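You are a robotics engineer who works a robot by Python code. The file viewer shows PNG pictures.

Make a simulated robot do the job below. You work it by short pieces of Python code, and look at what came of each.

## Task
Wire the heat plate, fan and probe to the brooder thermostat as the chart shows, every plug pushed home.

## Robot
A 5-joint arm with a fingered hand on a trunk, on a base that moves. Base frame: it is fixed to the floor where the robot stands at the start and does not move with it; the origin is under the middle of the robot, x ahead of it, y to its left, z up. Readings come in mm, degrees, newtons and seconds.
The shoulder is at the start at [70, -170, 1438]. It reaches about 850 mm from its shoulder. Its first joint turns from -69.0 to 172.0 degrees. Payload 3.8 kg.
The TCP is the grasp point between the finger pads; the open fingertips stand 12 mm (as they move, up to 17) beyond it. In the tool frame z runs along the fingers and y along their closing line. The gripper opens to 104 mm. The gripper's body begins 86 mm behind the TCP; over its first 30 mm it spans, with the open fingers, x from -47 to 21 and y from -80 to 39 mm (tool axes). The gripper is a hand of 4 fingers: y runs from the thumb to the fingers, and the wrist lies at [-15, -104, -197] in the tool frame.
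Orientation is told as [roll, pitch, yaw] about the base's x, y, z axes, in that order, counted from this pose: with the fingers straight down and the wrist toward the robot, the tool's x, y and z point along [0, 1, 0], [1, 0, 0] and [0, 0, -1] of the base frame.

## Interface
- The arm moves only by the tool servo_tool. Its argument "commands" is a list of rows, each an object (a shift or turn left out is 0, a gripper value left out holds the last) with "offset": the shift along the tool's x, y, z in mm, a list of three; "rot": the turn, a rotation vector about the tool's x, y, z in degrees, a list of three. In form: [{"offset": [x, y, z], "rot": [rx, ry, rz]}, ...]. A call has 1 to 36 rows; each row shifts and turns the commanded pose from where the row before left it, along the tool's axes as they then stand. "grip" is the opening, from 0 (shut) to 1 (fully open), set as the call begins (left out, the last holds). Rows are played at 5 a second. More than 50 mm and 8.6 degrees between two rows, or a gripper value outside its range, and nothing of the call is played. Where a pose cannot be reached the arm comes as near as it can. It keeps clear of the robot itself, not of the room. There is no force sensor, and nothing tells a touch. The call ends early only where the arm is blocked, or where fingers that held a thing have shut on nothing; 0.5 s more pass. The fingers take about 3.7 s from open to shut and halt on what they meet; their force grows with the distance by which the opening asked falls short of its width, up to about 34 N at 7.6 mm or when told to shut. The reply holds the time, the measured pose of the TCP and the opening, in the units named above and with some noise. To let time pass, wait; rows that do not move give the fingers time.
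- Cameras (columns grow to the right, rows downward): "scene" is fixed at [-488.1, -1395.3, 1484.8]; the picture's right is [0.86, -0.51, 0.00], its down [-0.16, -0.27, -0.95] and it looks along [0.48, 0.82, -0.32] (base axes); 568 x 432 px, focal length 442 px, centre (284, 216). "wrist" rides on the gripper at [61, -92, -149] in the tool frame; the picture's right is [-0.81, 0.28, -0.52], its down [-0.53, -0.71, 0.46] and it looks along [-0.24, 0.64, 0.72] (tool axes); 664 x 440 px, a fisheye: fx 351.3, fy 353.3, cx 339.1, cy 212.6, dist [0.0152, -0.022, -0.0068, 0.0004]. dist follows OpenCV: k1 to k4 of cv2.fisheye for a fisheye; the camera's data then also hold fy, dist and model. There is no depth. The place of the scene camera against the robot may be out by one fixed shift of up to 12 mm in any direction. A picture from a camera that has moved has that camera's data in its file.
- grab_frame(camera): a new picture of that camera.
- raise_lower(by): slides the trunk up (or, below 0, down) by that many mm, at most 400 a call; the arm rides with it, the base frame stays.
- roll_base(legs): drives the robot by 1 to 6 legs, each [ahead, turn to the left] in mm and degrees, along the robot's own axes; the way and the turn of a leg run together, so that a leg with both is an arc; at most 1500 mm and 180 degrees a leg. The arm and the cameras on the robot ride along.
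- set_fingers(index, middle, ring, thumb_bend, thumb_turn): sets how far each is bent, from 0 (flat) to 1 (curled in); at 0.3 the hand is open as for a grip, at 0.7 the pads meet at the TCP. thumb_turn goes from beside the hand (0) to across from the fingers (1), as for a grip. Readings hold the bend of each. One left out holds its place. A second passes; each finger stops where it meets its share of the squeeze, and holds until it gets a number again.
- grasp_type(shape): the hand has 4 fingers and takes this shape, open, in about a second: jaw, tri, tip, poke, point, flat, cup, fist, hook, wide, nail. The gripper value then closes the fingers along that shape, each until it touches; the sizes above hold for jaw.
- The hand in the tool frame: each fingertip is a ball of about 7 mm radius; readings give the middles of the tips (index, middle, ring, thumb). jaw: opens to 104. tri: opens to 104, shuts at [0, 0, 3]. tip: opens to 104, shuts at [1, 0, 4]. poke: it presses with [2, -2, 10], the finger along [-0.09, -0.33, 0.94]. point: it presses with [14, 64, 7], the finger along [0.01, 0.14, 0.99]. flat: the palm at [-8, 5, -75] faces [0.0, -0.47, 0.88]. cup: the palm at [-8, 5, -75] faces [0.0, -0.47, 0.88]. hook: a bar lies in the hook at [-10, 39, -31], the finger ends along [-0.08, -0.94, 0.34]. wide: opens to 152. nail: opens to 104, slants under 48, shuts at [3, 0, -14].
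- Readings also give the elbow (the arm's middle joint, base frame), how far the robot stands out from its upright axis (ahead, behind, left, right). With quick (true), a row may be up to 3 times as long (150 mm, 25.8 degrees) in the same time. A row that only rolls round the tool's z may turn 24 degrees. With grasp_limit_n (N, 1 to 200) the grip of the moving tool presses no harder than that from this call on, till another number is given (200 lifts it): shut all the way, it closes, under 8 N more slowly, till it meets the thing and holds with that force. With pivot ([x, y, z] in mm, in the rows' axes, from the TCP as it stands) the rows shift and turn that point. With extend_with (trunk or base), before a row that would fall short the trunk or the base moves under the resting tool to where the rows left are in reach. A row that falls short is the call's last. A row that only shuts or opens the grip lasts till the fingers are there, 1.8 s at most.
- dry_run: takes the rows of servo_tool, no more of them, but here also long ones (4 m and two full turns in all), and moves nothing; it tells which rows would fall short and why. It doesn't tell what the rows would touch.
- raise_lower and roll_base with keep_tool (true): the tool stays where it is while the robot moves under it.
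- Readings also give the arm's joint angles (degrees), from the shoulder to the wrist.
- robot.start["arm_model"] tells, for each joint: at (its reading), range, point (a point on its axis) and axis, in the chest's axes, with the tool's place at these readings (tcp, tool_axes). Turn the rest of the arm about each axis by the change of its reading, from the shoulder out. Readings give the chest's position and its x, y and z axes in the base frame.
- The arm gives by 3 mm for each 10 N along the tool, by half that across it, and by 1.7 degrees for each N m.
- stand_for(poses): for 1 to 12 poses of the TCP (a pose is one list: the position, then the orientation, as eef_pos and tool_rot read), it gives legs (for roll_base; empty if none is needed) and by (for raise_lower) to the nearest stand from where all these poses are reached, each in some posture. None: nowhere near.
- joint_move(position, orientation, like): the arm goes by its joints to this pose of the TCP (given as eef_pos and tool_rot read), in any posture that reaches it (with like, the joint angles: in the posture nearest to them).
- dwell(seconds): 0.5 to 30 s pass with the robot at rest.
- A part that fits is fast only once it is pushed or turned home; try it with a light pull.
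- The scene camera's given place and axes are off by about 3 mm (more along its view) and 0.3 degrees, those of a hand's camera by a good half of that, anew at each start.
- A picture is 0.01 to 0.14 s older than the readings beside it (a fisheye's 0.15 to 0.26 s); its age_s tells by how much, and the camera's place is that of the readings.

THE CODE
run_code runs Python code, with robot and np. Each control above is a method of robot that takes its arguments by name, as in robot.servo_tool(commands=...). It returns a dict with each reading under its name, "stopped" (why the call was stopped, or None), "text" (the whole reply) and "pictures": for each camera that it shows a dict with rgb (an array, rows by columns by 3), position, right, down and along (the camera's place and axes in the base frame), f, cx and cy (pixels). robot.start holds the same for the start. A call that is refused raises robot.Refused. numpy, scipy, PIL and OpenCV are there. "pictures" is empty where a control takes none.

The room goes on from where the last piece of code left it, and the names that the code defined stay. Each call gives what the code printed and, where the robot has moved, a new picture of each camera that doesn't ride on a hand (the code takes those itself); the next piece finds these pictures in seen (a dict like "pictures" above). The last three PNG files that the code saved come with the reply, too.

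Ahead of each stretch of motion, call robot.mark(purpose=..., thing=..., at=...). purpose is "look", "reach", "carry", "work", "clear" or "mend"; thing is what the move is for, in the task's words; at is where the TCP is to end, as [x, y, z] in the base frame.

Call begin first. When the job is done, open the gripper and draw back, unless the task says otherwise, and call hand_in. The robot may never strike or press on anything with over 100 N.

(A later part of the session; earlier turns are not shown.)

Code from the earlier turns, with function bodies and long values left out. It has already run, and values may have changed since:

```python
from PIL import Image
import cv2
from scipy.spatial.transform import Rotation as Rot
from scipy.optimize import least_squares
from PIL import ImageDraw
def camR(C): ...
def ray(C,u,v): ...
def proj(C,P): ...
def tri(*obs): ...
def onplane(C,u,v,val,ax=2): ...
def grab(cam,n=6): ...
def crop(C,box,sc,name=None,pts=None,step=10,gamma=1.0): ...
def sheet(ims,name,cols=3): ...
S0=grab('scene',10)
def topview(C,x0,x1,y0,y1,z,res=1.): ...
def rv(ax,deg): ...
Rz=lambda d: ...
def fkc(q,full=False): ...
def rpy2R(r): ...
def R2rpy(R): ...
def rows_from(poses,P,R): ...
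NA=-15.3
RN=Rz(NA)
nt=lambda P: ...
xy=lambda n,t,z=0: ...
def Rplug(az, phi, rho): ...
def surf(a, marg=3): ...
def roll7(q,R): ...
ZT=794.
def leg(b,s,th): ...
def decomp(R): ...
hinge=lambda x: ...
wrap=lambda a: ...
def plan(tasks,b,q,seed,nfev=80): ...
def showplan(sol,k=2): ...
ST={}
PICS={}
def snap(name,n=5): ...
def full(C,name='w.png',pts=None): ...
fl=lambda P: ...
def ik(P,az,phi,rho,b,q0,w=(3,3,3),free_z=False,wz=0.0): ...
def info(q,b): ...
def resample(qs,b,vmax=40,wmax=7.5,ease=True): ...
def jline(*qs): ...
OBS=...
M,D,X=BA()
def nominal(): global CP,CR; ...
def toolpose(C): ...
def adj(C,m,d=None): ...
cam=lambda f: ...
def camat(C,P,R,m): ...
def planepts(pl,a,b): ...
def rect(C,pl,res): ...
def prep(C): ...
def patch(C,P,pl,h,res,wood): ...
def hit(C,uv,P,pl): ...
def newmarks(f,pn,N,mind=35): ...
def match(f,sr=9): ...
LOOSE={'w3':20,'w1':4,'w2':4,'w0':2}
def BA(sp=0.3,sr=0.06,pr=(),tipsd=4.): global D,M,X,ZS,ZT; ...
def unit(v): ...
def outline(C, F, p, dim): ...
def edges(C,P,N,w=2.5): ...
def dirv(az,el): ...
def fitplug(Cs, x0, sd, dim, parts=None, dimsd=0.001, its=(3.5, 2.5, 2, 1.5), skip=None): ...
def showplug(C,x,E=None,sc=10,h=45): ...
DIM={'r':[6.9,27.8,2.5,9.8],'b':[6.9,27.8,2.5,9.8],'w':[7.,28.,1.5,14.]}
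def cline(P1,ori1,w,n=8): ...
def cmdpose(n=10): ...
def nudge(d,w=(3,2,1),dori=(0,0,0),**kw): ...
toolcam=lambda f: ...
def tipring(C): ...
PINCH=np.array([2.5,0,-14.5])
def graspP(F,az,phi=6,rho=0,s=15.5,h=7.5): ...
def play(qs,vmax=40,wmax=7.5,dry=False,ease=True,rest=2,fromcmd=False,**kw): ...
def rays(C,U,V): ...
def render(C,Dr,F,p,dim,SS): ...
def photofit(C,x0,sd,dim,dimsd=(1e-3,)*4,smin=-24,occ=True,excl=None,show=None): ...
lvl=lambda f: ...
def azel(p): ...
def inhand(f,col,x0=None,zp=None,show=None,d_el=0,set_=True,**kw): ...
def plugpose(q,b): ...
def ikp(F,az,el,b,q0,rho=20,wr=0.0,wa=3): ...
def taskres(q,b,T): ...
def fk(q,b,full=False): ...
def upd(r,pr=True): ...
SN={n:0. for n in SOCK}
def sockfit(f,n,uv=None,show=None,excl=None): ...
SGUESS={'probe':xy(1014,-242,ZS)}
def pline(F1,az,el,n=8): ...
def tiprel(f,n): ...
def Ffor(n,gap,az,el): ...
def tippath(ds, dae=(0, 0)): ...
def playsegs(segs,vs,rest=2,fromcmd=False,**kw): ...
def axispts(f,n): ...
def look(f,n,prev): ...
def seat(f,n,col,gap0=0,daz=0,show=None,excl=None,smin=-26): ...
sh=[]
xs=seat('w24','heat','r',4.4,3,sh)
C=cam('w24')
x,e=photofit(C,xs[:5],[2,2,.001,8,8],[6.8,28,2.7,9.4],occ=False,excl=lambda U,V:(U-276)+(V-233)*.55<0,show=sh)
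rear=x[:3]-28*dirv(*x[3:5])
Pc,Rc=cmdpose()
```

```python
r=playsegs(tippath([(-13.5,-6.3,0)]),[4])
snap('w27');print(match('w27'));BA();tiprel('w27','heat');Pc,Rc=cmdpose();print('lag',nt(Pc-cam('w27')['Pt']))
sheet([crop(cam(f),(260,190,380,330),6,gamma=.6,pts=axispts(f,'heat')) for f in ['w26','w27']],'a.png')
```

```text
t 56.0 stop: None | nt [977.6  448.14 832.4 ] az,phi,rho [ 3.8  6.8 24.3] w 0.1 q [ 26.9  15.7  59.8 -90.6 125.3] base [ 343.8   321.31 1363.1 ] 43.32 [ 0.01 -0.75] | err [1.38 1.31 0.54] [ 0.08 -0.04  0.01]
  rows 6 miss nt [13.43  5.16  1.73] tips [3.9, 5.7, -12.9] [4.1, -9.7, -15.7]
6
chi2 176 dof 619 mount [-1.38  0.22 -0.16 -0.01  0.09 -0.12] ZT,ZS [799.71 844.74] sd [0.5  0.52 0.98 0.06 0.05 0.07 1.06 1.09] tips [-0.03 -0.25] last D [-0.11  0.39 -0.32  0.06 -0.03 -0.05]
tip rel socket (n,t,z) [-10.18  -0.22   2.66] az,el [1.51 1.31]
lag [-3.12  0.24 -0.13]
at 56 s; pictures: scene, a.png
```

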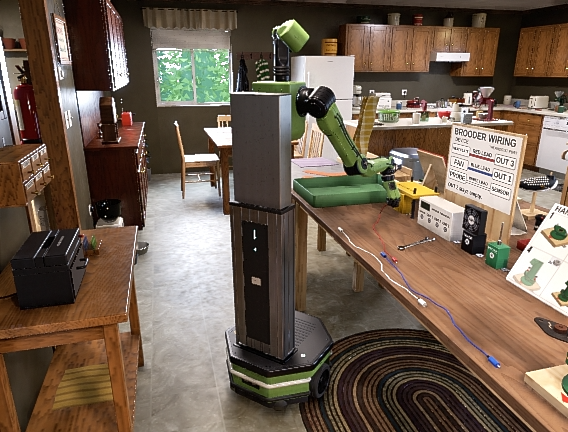

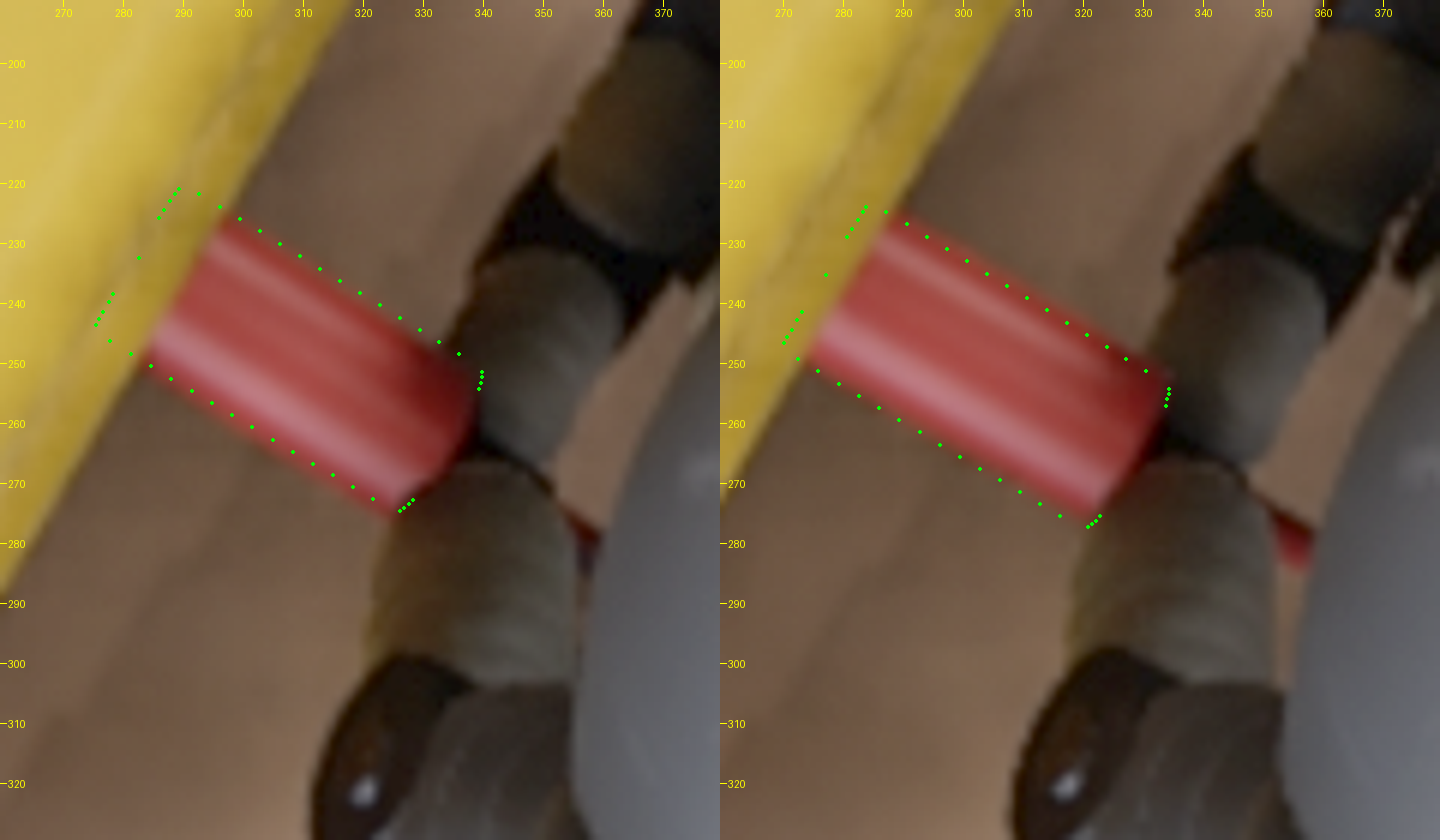

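```python
robot.mark(purpose='clear',thing='red plug in the heat plate',at=fl(ST['P']+xy(-35,8,45)))
r=playsegs(tippath([(2,0,0)]),[7],rest=2,grip=0.26)
r=playsegs(tippath([(-8,8,22),(-35,8,45)]),[10,15])
snap('w28');print(match('w28'));BA();print(sockfit('w28','heat',excl=lambda U,V:np.zeros(U.shape,bool)) and OBS['w28'].pop('heat'))
C=cam('w28');u=proj(C,X['heat'])
sheet([crop(C,(u[0]-25,u[1]-30,u[0]+55,u[1]+50),9,gamma=.7,pts=p_) for p_ in (None,axispts('w28','heat'))],'a.png');full(C)
S=grab('scene');crop(S,(330,190,450,290),10,'b.png')
```

```text
t 57.1 stop: None | nt [975.82 446.31 831.9 ] az,phi,rho [ 3.8  6.8 24.2] w 28.7 q [ 26.8  15.7  59.8 -90.5 125.3] base [ 341.78  321.48 1364.4 ] 43.33 [-0.02 -0.77] | err [ 1.2  -0.33 -0.89] [ 0.01  0.02 -0.02]
  rows 3 miss nt [-3.78 -1.83 -0.5 ] tips [2.0, 20.9, -13.8] [2.6, -21.9, -15.5]
t 59.6 stop: None | nt [941.55 456.74 875.7 ] az,phi,rho [ 3.8  6.8 24.6] w 28.3 q [  21.9   14.6   77.5 -103.3  127. ] base [ 341.66  321.55 1364.4 ] 43.32 [-0.02 -0.78] | err [ 1.58  0.62 -1.87] [-0.   -0.02  0.01]
  rows 9 miss nt [ 0.74  2.35 -1.22] tips [2.0, 20.9, -13.8] [2.6, -21.9, -15.5]
5
chi2 178 dof 629 mount [-1.4   0.2  -0.18  0.02  0.09 -0.12] ZT,ZS [799.93 844.98] sd [0.48 0.48 0.97 0.05 0.05 0.07 1.03 1.06] tips [-0.04 -0.09] last D [ 0.18 -0.2  -0.13 -0.01 -0.03  0.04]
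(np.float64(228.48452164207436), np.float64(200.53831180330255))
at 60 s; pictures: scene, a.png, w.png, b.png
```

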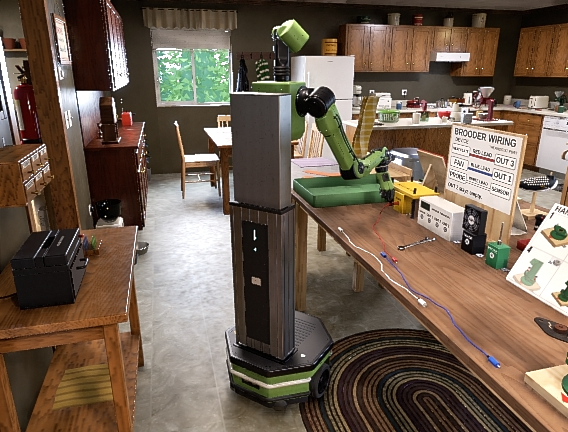

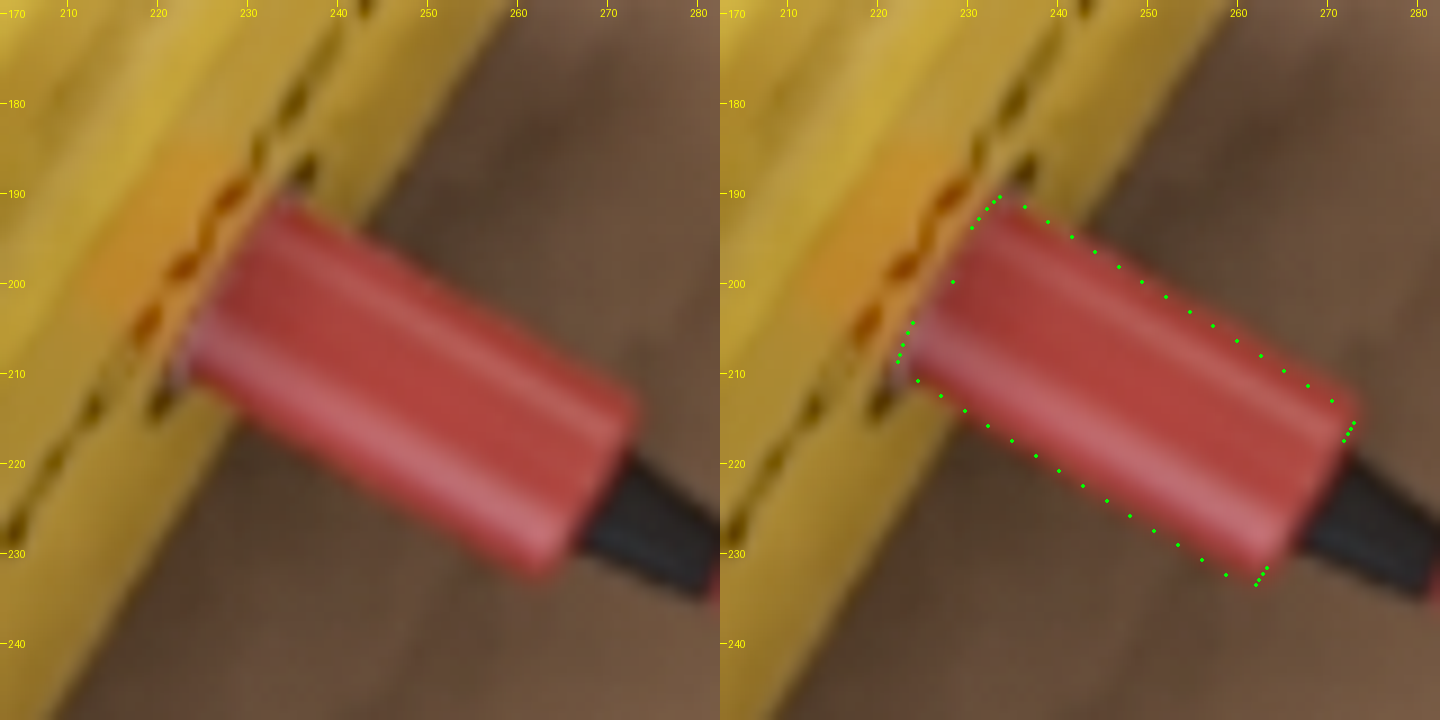

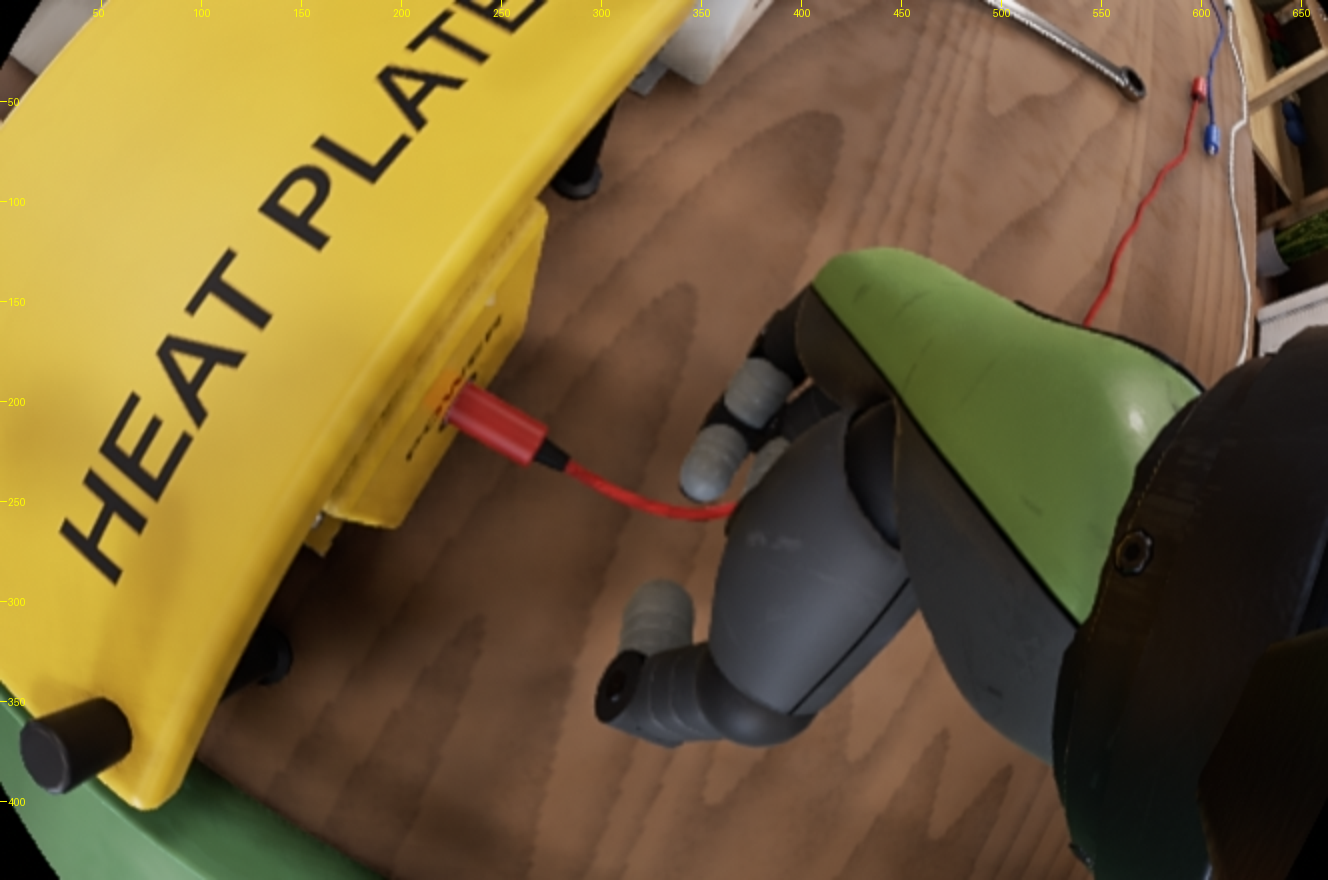

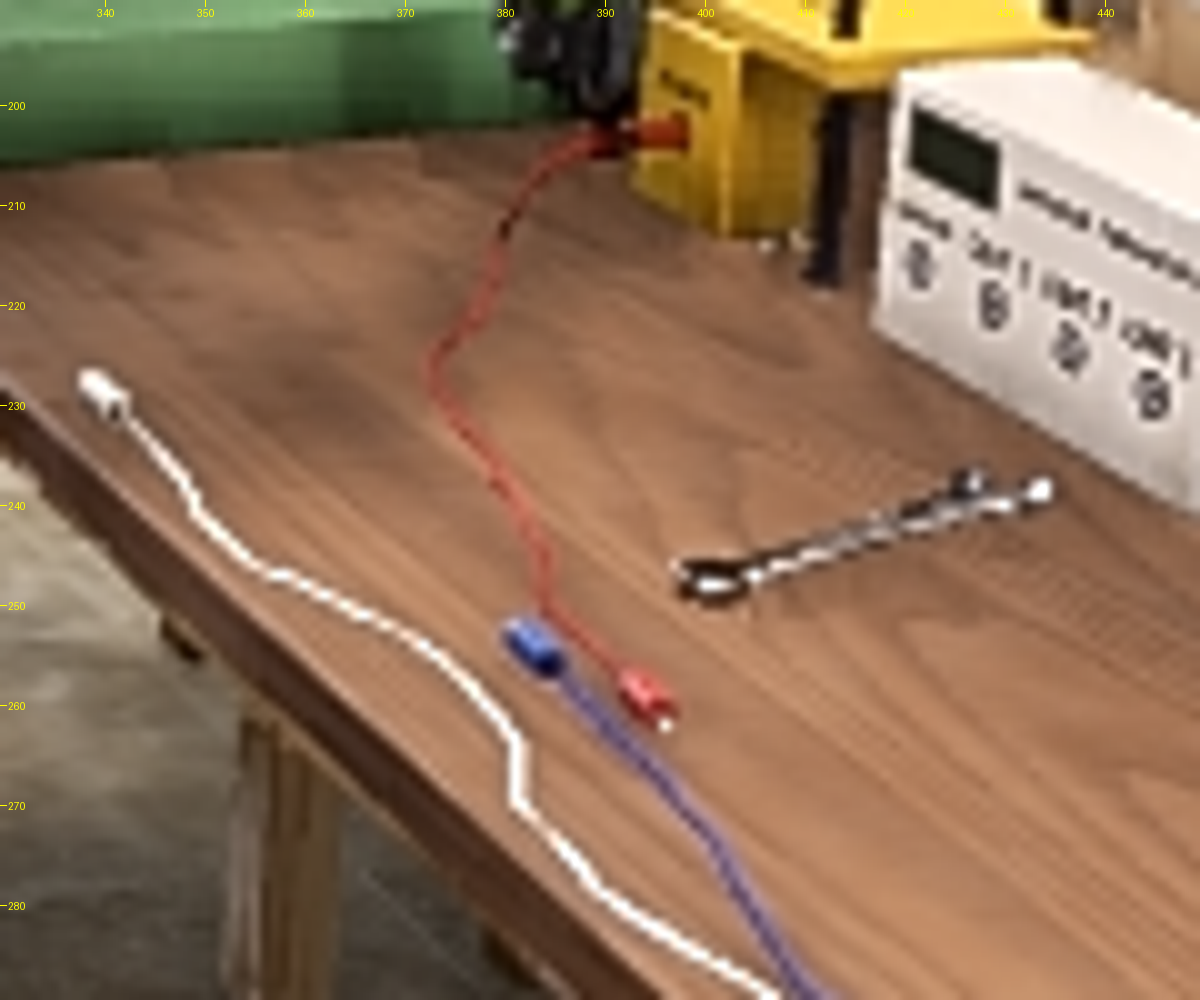

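```python
C0=cam('w0')
sp=[(X['sens'],(421.4,216)),(X['o1'],(428.8,220)),(X['o2'],(436.4,224.3)),(X['o3'],(444.6,228.8)),(X['fan'],(466.6,241.2)),(X['heat'],(397.5,202.7)),(X['wLc'],(339.8,228.8)),(X['rLc'],(364.1,232.8)),
(onplane(C0,258,217.5,ZT+7),(382.9,254.2)),(onplane(C0,404,394,ZT+7),(421.7,302)),(onplane(C0,447,375.5,ZT+7),(460.7,309.8))]
def sadj(S,d):
    C=dict(S);Rc=Rot.from_matrix(camR(S)).as_matrix()@Rot.from_rotvec(d[3:],degrees=True).as_matrix();C['position']=S['position']+d[:3];C['right'],C['down'],C['along']=Rc.T;return C
s=least_squares(lambda d:np.r_[(proj(sadj(S0,d),[p for p,_ in sp])-[u for _,u in sp]).ravel()/.2,d/([8]*3+[.3]*3)],np.zeros(6));SD_=s.x;print(SD_,s.fun*.2)
scene=lambda: sadj(grab('scene'),SD_)
S=scene();SGUESS['probe']=onplane(S,491.3,254.7,ZS);print('probe',nt(SGUESS['probe']))
def topnt(C,n0,n1,t0,t1,z,res=1.,st=50):
    T,N=np.meshgrid(np.arange(t1,t0,-res),np.arange(n1,n0,-res));P=np.c_[N.ravel(),T.ravel(),np.full(N.size,z)]@RN.T
    uv=proj(C,P).astype(np.float32);im=Image.fromarray(cv2.remap(C['rgb'],uv[:,0].reshape(N.shape),uv[:,1].reshape(N.shape),cv2.INTER_CUBIC));d=ImageDraw.Draw(im)
    for x in range(int(np.ceil(n0/st)*st),int(n1),st): d.line([0,(n1-x)/res,8,(n1-x)/res],fill=(255,255,0));d.text((10,(n1-x)/res-5),str(x),fill=(255,255,0))
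    for y in range(int(np.ceil(t0/st)*st),int(t1),st): d.line([(t1-y)/res,0,(t1-y)/res,8],fill=(255,255,0));d.text(((t1-y)/res-8,10),str(y),fill=(255,255,0))
    return im
sheet([topnt(c,600,820,-260,60,ZT+5,.45,20) for c in (S,cam('w28'))],'a.png')
print(nt(tri((S,394,259),(cam('w28'),599.3,44.5))[0]))
```

```text
[-0.74 -1.15 -0.04  0.09 -0.05 -0.32] [-0.08 -0.1  -0.19 -0.02  0.05  0.02  0.02  0.09 -0.08 -0.07  0.06 -0.05 -0.04  0.24  0.29 -0.03 -0.06 -0.11 -0.2  -0.2   0.21  0.23 -0.02 -0.03 -0.    0.06
 -0.04 -0.22]
probe [1017.35 -238.47  844.98]
[ 697.48 -108.93  807.47]
at 60 s; pictures: a.png
```

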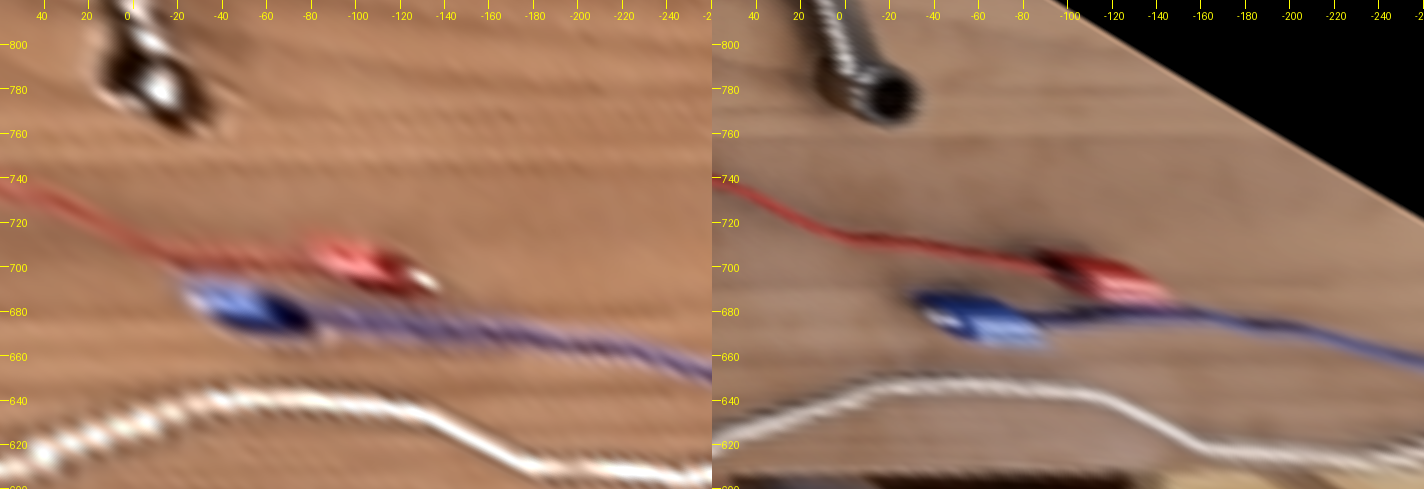

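```python
def leg(b,s,th):
    h=np.radians(b[2]);a=np.radians(th);c=s*np.sinc(a/2/np.pi)
    return np.r_[b[0]+c*np.cos(h+a/2),b[1]+c*np.sin(h+a/2),b[2]+th,b[3:]]
def bnow():
    x_,y_,h=ST['r']['robot x, y, heading'];return np.array([x_,y_,h,1487.5-ST['r']['trunk travel left (down, up)'][1]])
print(nt([*bnow()[:2],0]))
tasks=[('rR','g',697.5,-110,-96,7),('o3','i',990,45,0,6),('bL','g',679,-63,84,15),('o1','i',990,165,0,15)]
o=showplan([plan(tasks,bnow(),ST['q'],sd) for sd in range(6)],3)
topnt(S,-200,1000,-600,900,0,1.2,100).save('a.png')
```

```text
[355.28 339.59   0.  ]
[np.float64(10.1), np.float64(10.1), np.float64(10.1), np.float64(10.1), np.float64(455.6), np.float64(456.3)]
10.107634301500223
  rR [ 35.72 -53.79] [ 388.32  349.25 1381.17] -11 [  26.62   18.14   42.12 -104.36  164.32] [-95.97   6.98  -0.04]
  o3 [31.9  19.34] [ 420.07  348.74 1419.1 ] 9 [ 22.98  19.14  53.31 -73.02  94.6 ] [ 0.    6.   19.66]
  bL [-28.58  10.82] [ 392.4   341.76 1423.71] 20 [-46.05  42.49  67.61  16.14  71.43] [83.99 14.99 -0.01]
  o1 [28.18  5.57] [ 418.45  352.47 1470.01] 25 [  8.01  21.07  61.03 -65.08 120.18] [ 0.   15.   20.15]
455.6293659317692
  rR [ -9.86 -51.37] [ 346.19  336.72 1360.62] -8 [  31.12   18.05   39.22 -106.06  165.59] [-95.77   6.99   0.26]
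  o3 [-126.15   41.02] [ 225.58  310.32 1209.55] 33 [ 45.41  41.83  39.04 -87.94  93.95] [0.09 6.19 9.26]
  bL [152.47 -95.07] [ 356.73  275.97 1276.8 ] -62 [ 14.72 -28.91  79.19 -85.72 -44.84] [83.42 12.98  9.9 ]
  o1 [-25.16  79.91] [ 335.28  284.75 1335.66] 18 [ 27.13  13.61  66.13 -84.2  110.52] [ 0.01 14.99 28.  ]
456.3003612048946
  rR [ -7.62 -51.47] [ 348.26  337.38 1361.76] -8 [  30.92   18.07   39.29 -105.96  165.53] [-95.78   6.99   0.21]
  o3 [-128.44   41.28] [ 225.51  310.45 1210.01] 33 [ 45.23  41.97  39.05 -87.89  94.05] [0.09 6.19 9.09]
  bL [154.96 -95.36] [ 358.7   275.59 1277.35] -62 [ 14.45 -28.92  79.47 -85.84 -45.09] [83.43 13.    9.91]
  o1 [29.88 82.6 ] [ 384.24  265.77 1368.09] 20 [ 16.73  13.45  75.74 -84.25 115.41] [ 0. 15. 28.]
at 60 s; pictures: a.png
```

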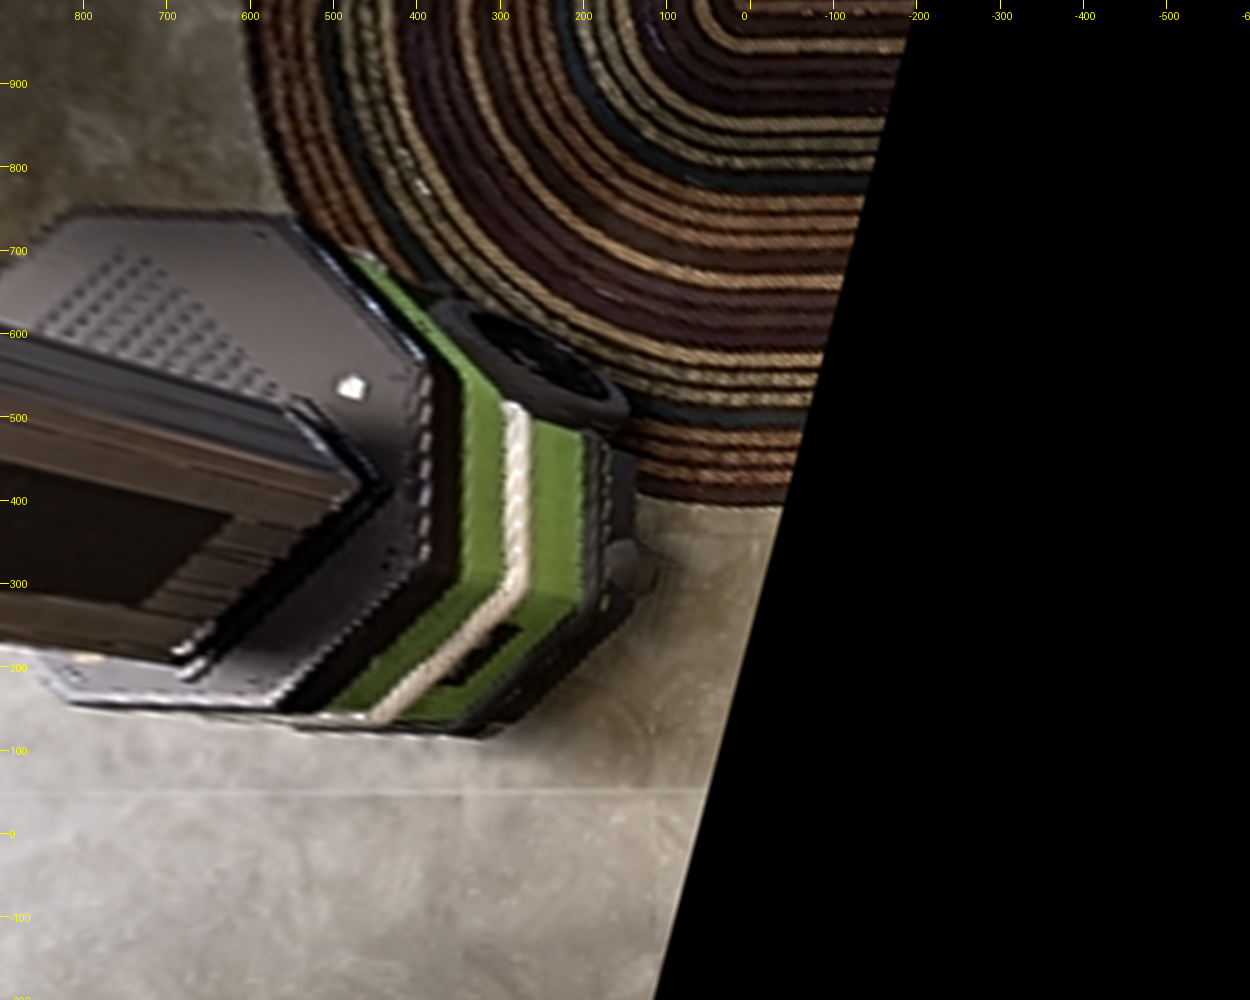

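```python
lg,b1,q1=o[0][1:]
b1=leg(ST['b'],40,-54);Gp=xy(697.5,-110,ZT+7)-Rplug(NA-96,7,0)@PINCH
for bb in (b1,np.r_[leg(bnow(),40,-54),0,0]):
    xz=ik(Gp,-96,7,0,bb,q1,free_z=True);print(xz);print(info(ik(Gp,-96,7,0,bb,q1,w=(3,1,2)),bb))
    q=ik(Gp+[0,0,80],-96,7,0,bb,q1,w=(3,1,.5));print(info(q,bb))
for s in np.linspace(0,1,5): print(info(ST['q']+(q-ST['q'])*s,ST['b']))
for s in np.linspace(0,1,5): print(info(q,leg(ST['b'],40*s,-54*s)))
```

```text
[  23.86   17.09   50.63 -110.92  165.49 1360.13]
q [  24.08   17.03   49.79 -110.29  165.45] nt [ 697.57 -109.29  792.23] ori [-96.01   6.9    0.02] elbow [ 559.   26. 1082.]
q [   2.78   21.1    98.17 -113.25  170.21] nt [ 697.67 -109.34  872.03] ori [-84.36  20.29  21.  ] elbow [ 443.   25. 1049.]
[  26.25   18.14   42.14 -103.93  164.24 1383.85]
q [  23.65   18.69   50.96 -110.24  164.77] nt [ 697.58 -109.29  792.23] ori [-95.93   8.12  -0.24] elbow [ 562.   35. 1079.]
q [   2.77   23.12   97.92 -113.27  170.21] nt [ 697.68 -109.36  872.02] ori [-84.1   22.    19.44] elbow [ 448.   31. 1051.]
q [  21.9   14.6   77.5 -103.3  127. ] nt [941.55 456.74 875.7 ] ori [ 3.78  6.78 24.6 ] elbow [ 681.  291. 1072.]
q [  17.12   16.73   82.6  -105.79  137.8 ] nt [934.38 417.53 871.17] ori [-5.64  9.49 22.62] elbow [ 670.  264. 1063.]
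q [  12.34   18.86   87.71 -108.29  148.6 ] nt [924.9  378.83 870.16] ori [-14.38  13.08  21.11] elbow [ 660.  237. 1058.]
q [   7.55   20.99   92.81 -110.78  159.41] nt [913.19 341.17 872.64] ori [-22.46  17.4   20.25] elbow [ 648.  210. 1054.]
q [   2.77   23.12   97.92 -113.27  170.21] nt [899.37 305.03 878.45] ori [-29.89  22.26  20.18] elbow [ 637.  184. 1054.]
q [   2.77   23.12   97.92 -113.27  170.21] nt [899.37 305.03 878.45] ori [-29.89  22.26  20.18] elbow [ 637.  184. 1054.]
q [   2.77   23.12   97.92 -113.27  170.21] nt [887.92 181.58 878.45] ori [-43.39  22.26  20.18] elbow [ 605.  125. 1054.]
q [   2.77   23.12   97.92 -113.27  170.21] nt [847.96  64.21 878.45] ori [-56.89  22.26  20.18] elbow [ 559.   75. 1054.]
q [   2.77   23.12   97.92 -113.27  170.21] nt [781.71 -40.58 878.45] ori [-70.39  22.26  20.18] elbow [ 504.   37. 1054.]
q [   2.77   23.12   97.92 -113.27  170.21] nt [ 692.83 -127.02  878.45] ori [-83.89  22.26  20.18] elbow [ 441.   14. 1054.]
at 60 s; pictures: none, as the robot has not moved
```

```python
robot.mark(purpose='reach',thing='red lead, plug for OUT 3',at=fl(Gp))
r=upd(robot.raise_lower(by=75))
bb=np.r_[leg(bnow(),40,-54),0,0];bb[3]=1384;q=ik(Gp+[0,0,14],-96,7,0,bb,q1,w=(3,1,.5));print(info(q,bb))
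r=play(jline(ST['q'],q),fromcmd=True,rest=0,grip=0.23)
if r['stopped'] is None:
    r=upd(robot.roll_base(legs=[[40,-53]]));r=upd(robot.dwell(seconds=1.));print(r['fingertips'])
snap('w29');LOOSE['w29']=5;print(match('w29'));BA();full(cam('w29'))
```

```text
t 61.1 stop: None | nt [941.55 456.74 950.1 ] az,phi,rho [ 3.8  6.8 24.6] w 28.3 q [  22.1   14.6   77.2 -103.2  126.9] base [ 342.84  322.18 1438.4 ] 43.32 [-0.01 -0.77] | err [-0.61  0.06 -1.4 ] [-0.02 -0.06 -0.04]
q [  25.29   18.48   46.38 -107.92  164.13] nt [ 697.57 -109.29  806.23] ori [-95.99   7.21  -0.76] elbow [ 571.   34. 1106.]
t 63.2 stop: None | nt [895.48 303.76 867.2 ] az,phi,rho [-41.8   7.6  -0.1] w 23.3 q [  24.1   18.5   48.5 -108.9  164.5] base [ 342.55  322.1  1438.4 ] 43.32 [-0.02 -0.78] | err [-0.83  0.78  0.07] [0.05 0.07 0.04]
  rows 8 miss nt [-3.76 -1.51  2.68]
t 66.1 stop: None | nt [ 686.69 -107.82  866.9 ] az,phi,rho [-95.7   7.6  -0.2] w 23.3 q [  24.3   18.4   48.2 -108.9  164.6] base [ 375.15  348.44 1437.9 ] -10.43 [-0.01 -0.77] | err [-1.19  0.93  0.48] [0.02 0.06 0.01]
t 67.1 stop: None | nt [ 686.52 -107.97  866.9 ] az,phi,rho [-95.7   7.6  -0.2] w 23.3 q [  24.3   18.4   48.2 -109.   164.6] base [ 373.94  348.32 1439.3 ] -10.35 [ 0.01 -0.79] | err [-0.87  0.06 -1.07] [-0.05  0.01 -0.03]
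[[2.8, 20.1, -13.4], [-9.0, -4.8, -47.0], [-24.5, -7.1, -54.6], [2.2, -19.7, -15.1]]
0
chi2 178 dof 629 mount [-1.4   0.2  -0.18  0.02  0.09 -0.12] ZT,ZS [799.93 844.98] sd [0.48 0.48 0.97 0.05 0.05 0.07 1.03 1.06] tips [-0.04 -0.09] last D [0. 0. 0. 0. 0. 0.]
at 67 s; pictures: scene, w.png
```

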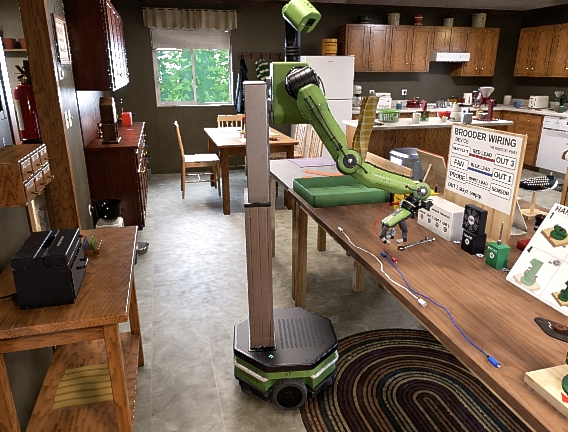

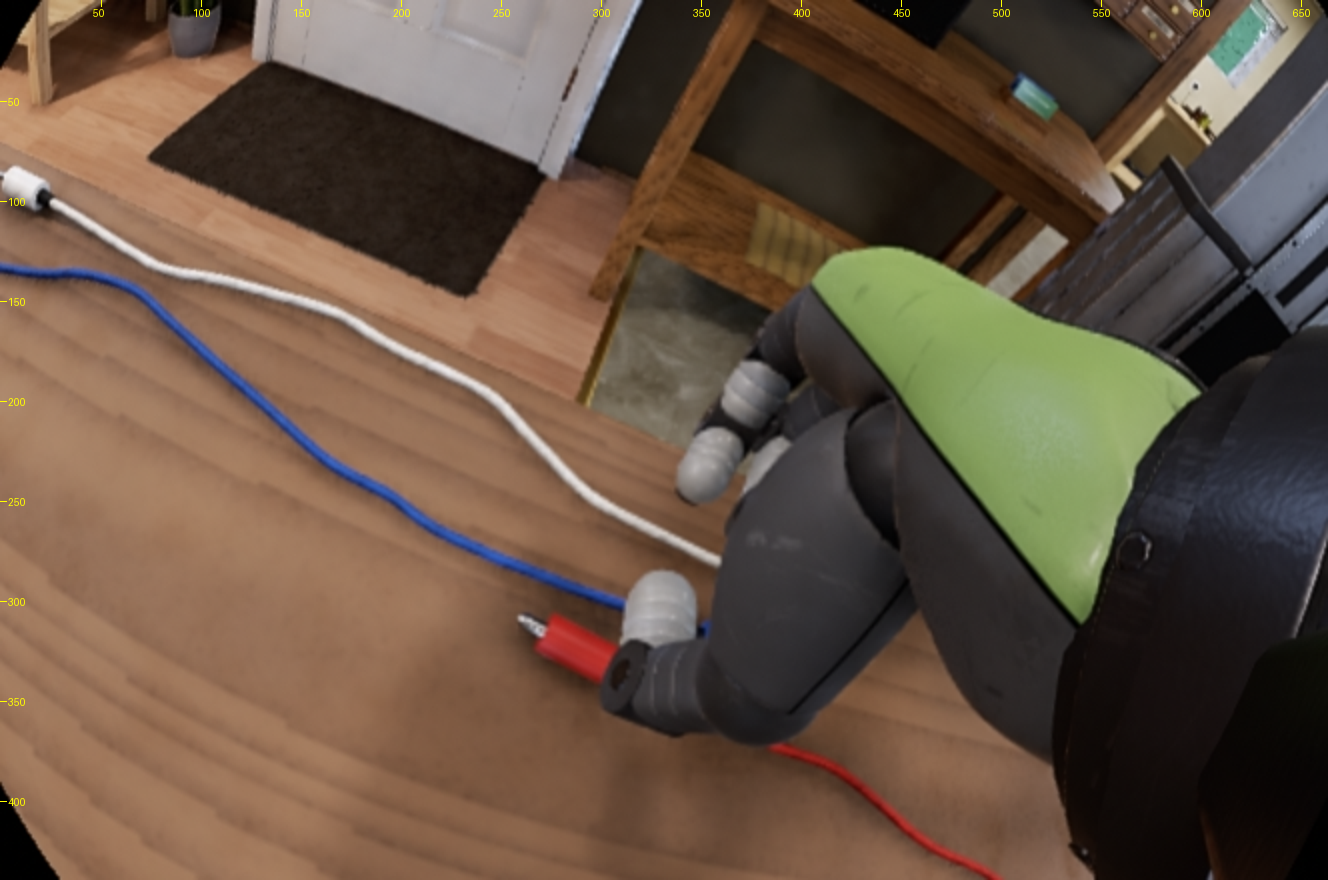

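```python
def findplug(f,col,uvF,az,umax=1e9,name='a.png'):
    C=cam(f);F=onplane(C,*uvF,ZT+7);sh=[]
    x,E,rms=fitplug([C],np.r_[F,NA+az,0],[3,3,.05,8,.05],DIM[col],parts=['sideA','sideB','front'],skip=lambda e,K,s:(e[:,0]>umax))
    x2,e=photofit(C,x[:5],[2,2,.001,8,.001],DIM[col],occ=False,excl=lambda U,V:U>umax,show=sh)
    print('edge',nt(x[:3]),x[3]-NA,rms,'| photo',nt(x2[:3]),x2[3]-NA,e);sheet([showplug(C,x2,E[0],6,45)]+sh,name,1);return x2
xr=findplug('w29','r',(272.5,316.5),-98,303)
C=cam('w29');print([nt(onplane(C,*u,ZT+2.5)).round(1) for u in [(262,283),(290,295),(310,302)]],nt(onplane(C,352,314,ZT+9)))
G=graspP(xr[:3],xr[3],7,0,14.5,7);print(nt(G));xz=ik(G,xr[3]-NA,7,0,ST['b'],ST['q'],free_z=True);print(xz)
for dz in (-50,-60,-70):
    bb=ST['b'].copy();bb[3]+=dz;print(dz,info(ik(G,xr[3]-NA,7,0,bb,ST['q'],w=(2,1,2)),bb))
```

```text
edge [ 694.18 -123.24  806.93] -98.26057114139043 0.3038020746290798 | photo [ 694.63 -123.22  806.93] -98.76950191465498 1.9198360874438993
[array([ 673.2, -135.7,  802.4]), array([ 673.9, -114.7,  802.4]), array([673.4, -99.6, 802.4])] [673.97 -69.54 808.93]
[ 696.95 -108.19  792.23]
[  30.99   17.64   33.32 -101.24  166.53 1380.55]
-50 q [ 32.87  17.53  28.24 -97.9  166.15] nt [ 696.95 -108.19  792.23] ori [-98.85   6.4    0.2 ] elbow [ 594.   32. 1136.]
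-60 q [  30.51   17.67   34.67 -102.14  166.63] nt [ 696.95 -108.19  792.23] ori [-98.75   7.16  -0.04] elbow [ 583.   33. 1118.]
-70 q [  28.77   17.86   39.83 -105.63  166.95] nt [ 696.95 -108.19  792.23] ori [-98.66   7.77  -0.18] elbow [ 575.   33. 1103.]
at 67 s; pictures: a.png
```

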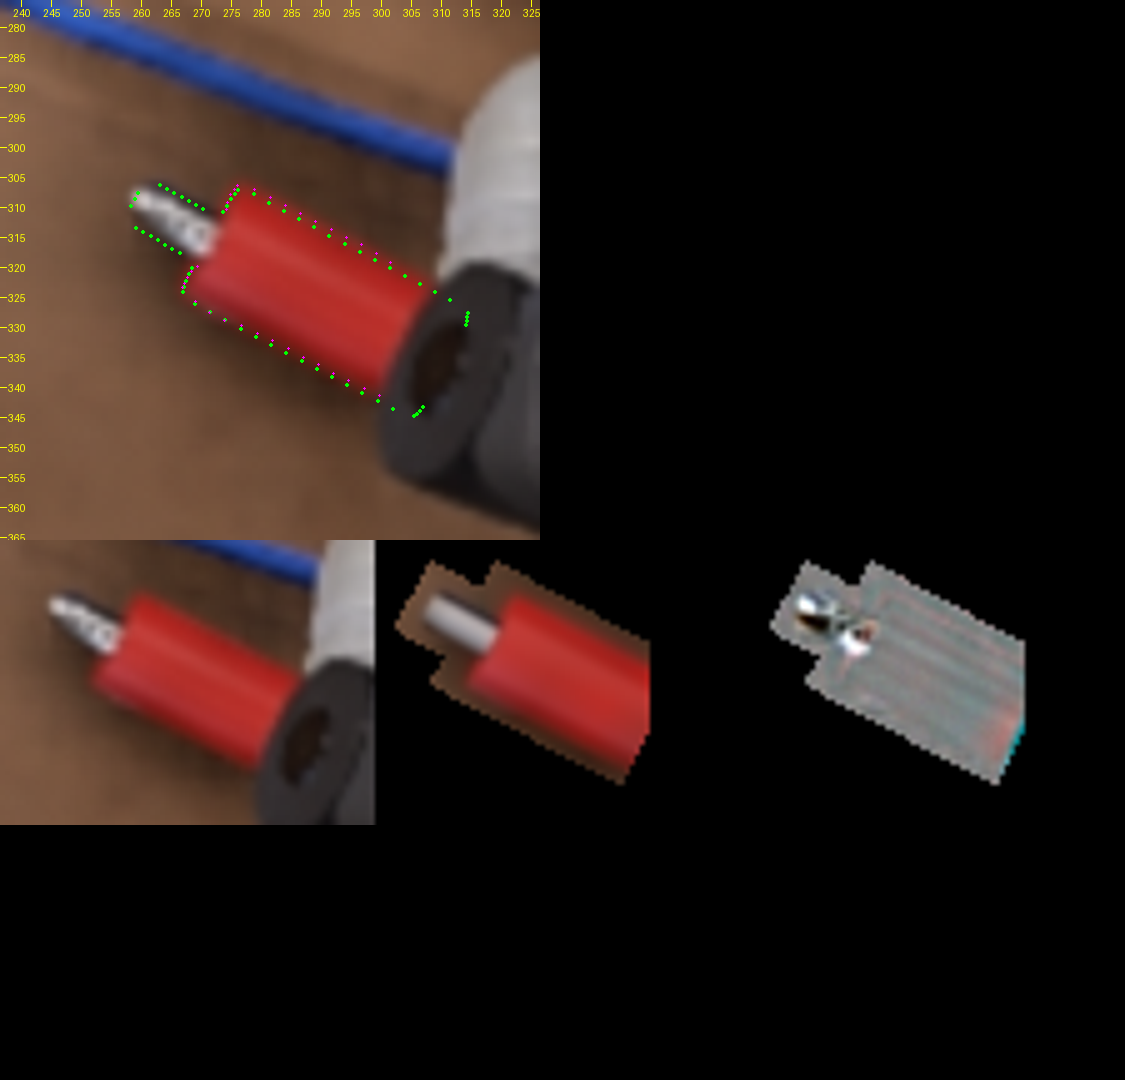

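```python
G=G+xy(1.0,0,0);robot.mark(purpose='reach',thing='red lead, plug for OUT 3',at=fl(G))
r=play(cline(G+[0,0,62+8],[xr[3]-NA,7,0],(2,1,2)),vmax=15,fromcmd=True,rest=0,grip=0.19)
r=upd(robot.raise_lower(by=-56));r=upd(robot.dwell(seconds=.5));print(r['fingertips'])
snap('w30');LOOSE['w30']=2;print(match('w30'));BA();C=cam('w30')
xr2=findplug('w30','r',proj(C,xr[:3]),xr[3]-NA,345);print('in tool',C['Rt'].T@(xr2[:3]-14.5*dirv(xr2[3],0)-C['Pt']));crop(C,(260,170,420,340),6,'b.png')
```

```text
t 67.7 stop: None | nt [ 693.31 -104.35  864.9 ] az,phi,rho [-98.5   8.1  -0.5] w 20.8 q [  26.9   17.8   43.6 -107.8  167.3] base [ 373.97  348.22 1438.5 ] -10.36 [-0.   -0.76] | err [ 0.4   0.63 -0.53] [ 0.05 -0.04 -0.01]
  rows 1 miss nt [-4.64  3.83  2.67]
t 68.9 stop: None | nt [ 692.93 -104.87  810.  ] az,phi,rho [-98.4   8.1  -0.5] w 19.9 q [  26.8   17.8   43.8 -107.9  167.3] base [ 374.98  348.71 1382.7 ] -10.36 [ 0.01 -0.81] | err [-1.48 -0.02 -0.04] [ 0.07 -0.01  0.06]
t 69.4 stop: None | nt [ 693.32 -104.77  809.8 ] az,phi,rho [-98.4   8.1  -0.5] w 19.9 q [  26.8   17.7   43.8 -107.9  167.3] base [ 375.22  348.56 1382.7 ] -10.36 [ 0.01 -0.8 ] | err [-1.89 -0.85  0.17] [-0.01  0.03  0.01]
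[[2.8, 17.1, -13.2], [-8.8, -4.6, -47.4], [-25.4, -7.7, -54.4], [2.4, -18.7, -14.7]]
0
chi2 178 dof 629 mount [-1.4   0.2  -0.18  0.02  0.09 -0.12] ZT,ZS [799.93 844.98] sd [0.48 0.48 0.97 0.05 0.05 0.07 1.03 1.06] tips [-0.04 -0.09] last D [0. 0. 0. 0. 0. 0.]
edge [ 694.13 -123.09  806.93] -97.93763685341693 0.38844148590028177 | photo [ 695.3  -122.47  806.93] -93.03819970283061 6.562916772027252
in tool [ 2.46 -2.49  3.5 ]
at 69 s; pictures: scene, a.png, b.png
```

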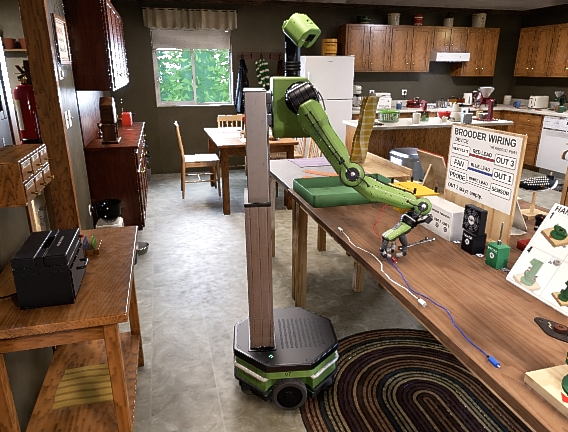

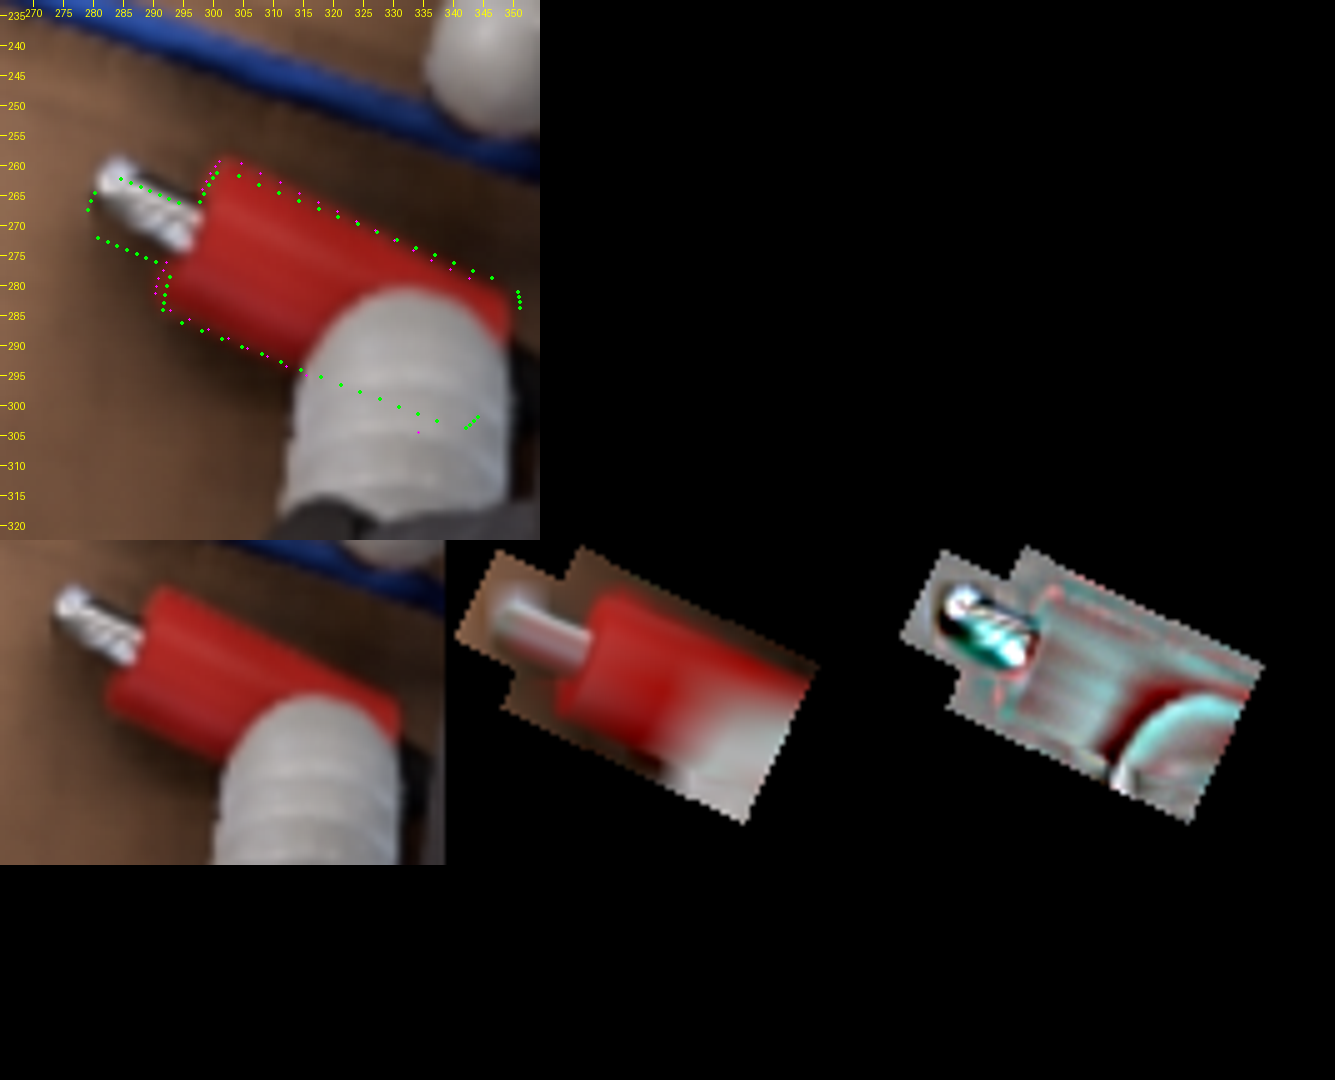

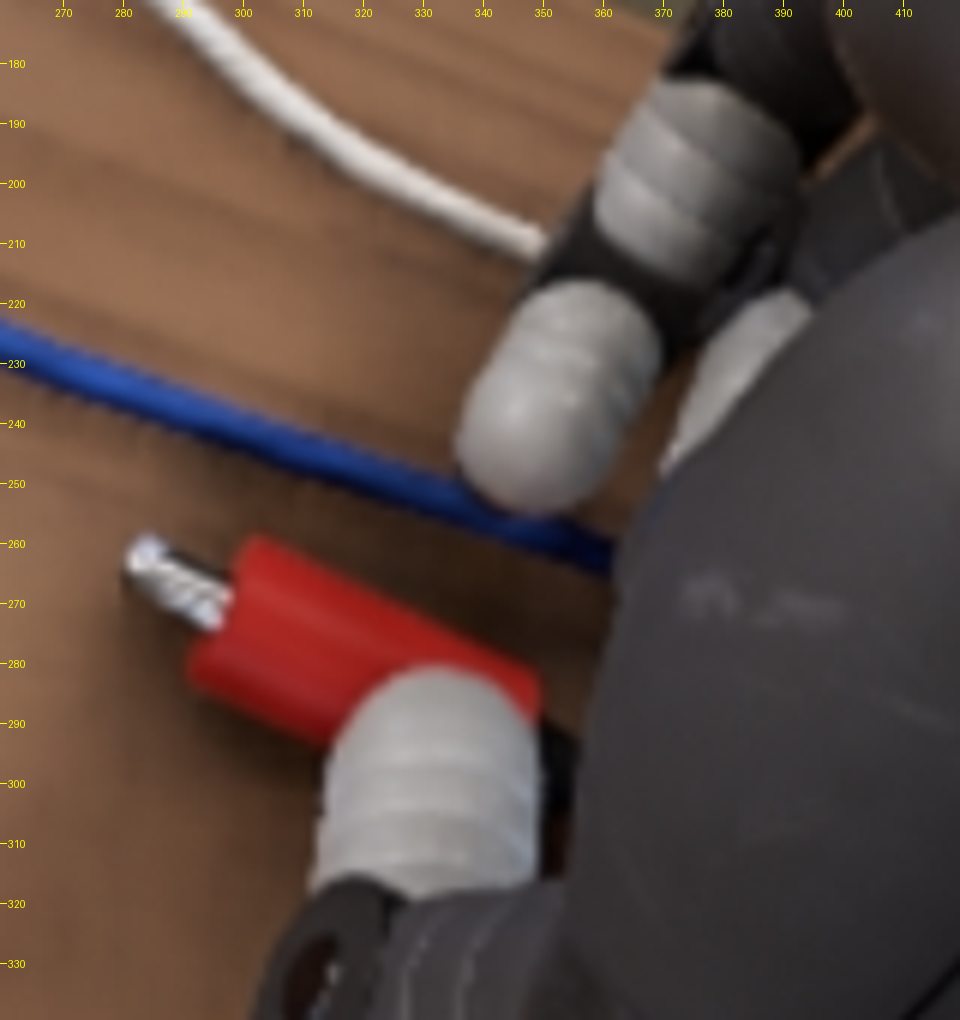

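```python
G=xy(697.5,-108.1,792.2)
r=nudge(G+[0,0,10]-ST['P'],w=(2,1,2),vmax=6,rest=1)
Pc,Rc=cmdpose();print(nt(Pc),np.array(decomp(Rc)))
```

```text
t 70.3 stop: None | nt [ 698.32 -107.13  801.6 ] az,phi,rho [-98.7   7.5  -0.4] w 19.9 q [  29.3   17.6   38.  -104.6  166.9] base [ 375.44  348.52 1382.7 ] -10.36 [ 0.01 -0.79] | err [-0.73 -1.69 -0.68] [-0.11  0.04  0.01]
  rows 4 miss nt [ 0.82  0.97 -0.6 ]
[ 703.8 -111.7  797.6] [-98.38   7.52  -0.49]
at 70 s; pictures: scene
```

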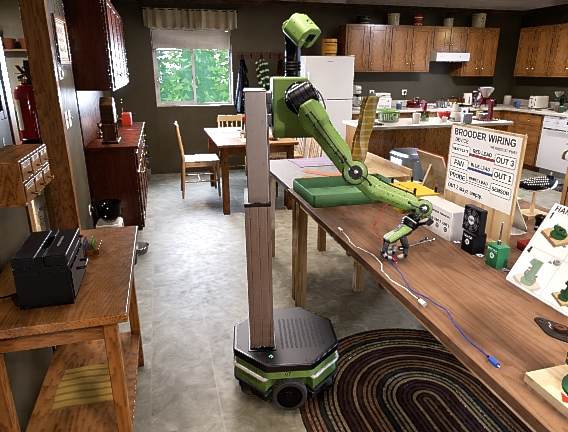

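```python
r=upd(robot.raise_lower(by=-10.5));r=upd(robot.dwell(seconds=.5));print(r['fingertips'])
snap('w31');C=adj(PICS['w31'],M);print(nt(C['Pt']))
x_,E,rms=fitplug([C],xr[:5],[3,3,.05,8,.05],DIM['r'],parts=['sideA','sideB','front'],skip=lambda e,K,s:(s<-22));print(nt(x_[:3]),x_[3]-NA,C['Rt'].T@(x_[:3]-C['Pt']))
showplug(C,x_,E[0],6,80).save('a.png');Pc,Rc=cmdpose();print(nt(Pc))
```

```text
t 71.2 stop: None | nt [ 697.98 -105.15  794.5 ] az,phi,rho [-98.5   7.3  -0.4] w 21.0 q [  29.    17.7   39.  -105.3  166.7] base [ 374.58  350.15 1370.3 ] -10.36 [-0.03 -0.83] | err [-0.24 -0.35  1.66] [ 0.13 -0.06  0.02]
t 71.7 stop: None | nt [ 698.13 -105.31  794.8 ] az,phi,rho [-98.5   7.3  -0.4] w 20.6 q [  29.    17.7   39.1 -105.4  166.6] base [ 374.58  350.15 1370.3 ] -10.36 [-0.04 -0.83] | err [-0.48 -0.53  1.5 ] [ 0.07 -0.04 -0.06]
[[3.4, 16.9, -14.0], [-8.8, -4.6, -47.4], [-25.4, -7.7, -54.4], [2.4, -18.7, -14.7]]
[ 698.03 -106.09  794.5 ]
[ 695.   -123.2   806.93] -97.07151842174684 [ 18.83   0.55 -10.09]
[ 703.39 -111.04  786.84]
at 72 s; pictures: scene, a.png
```

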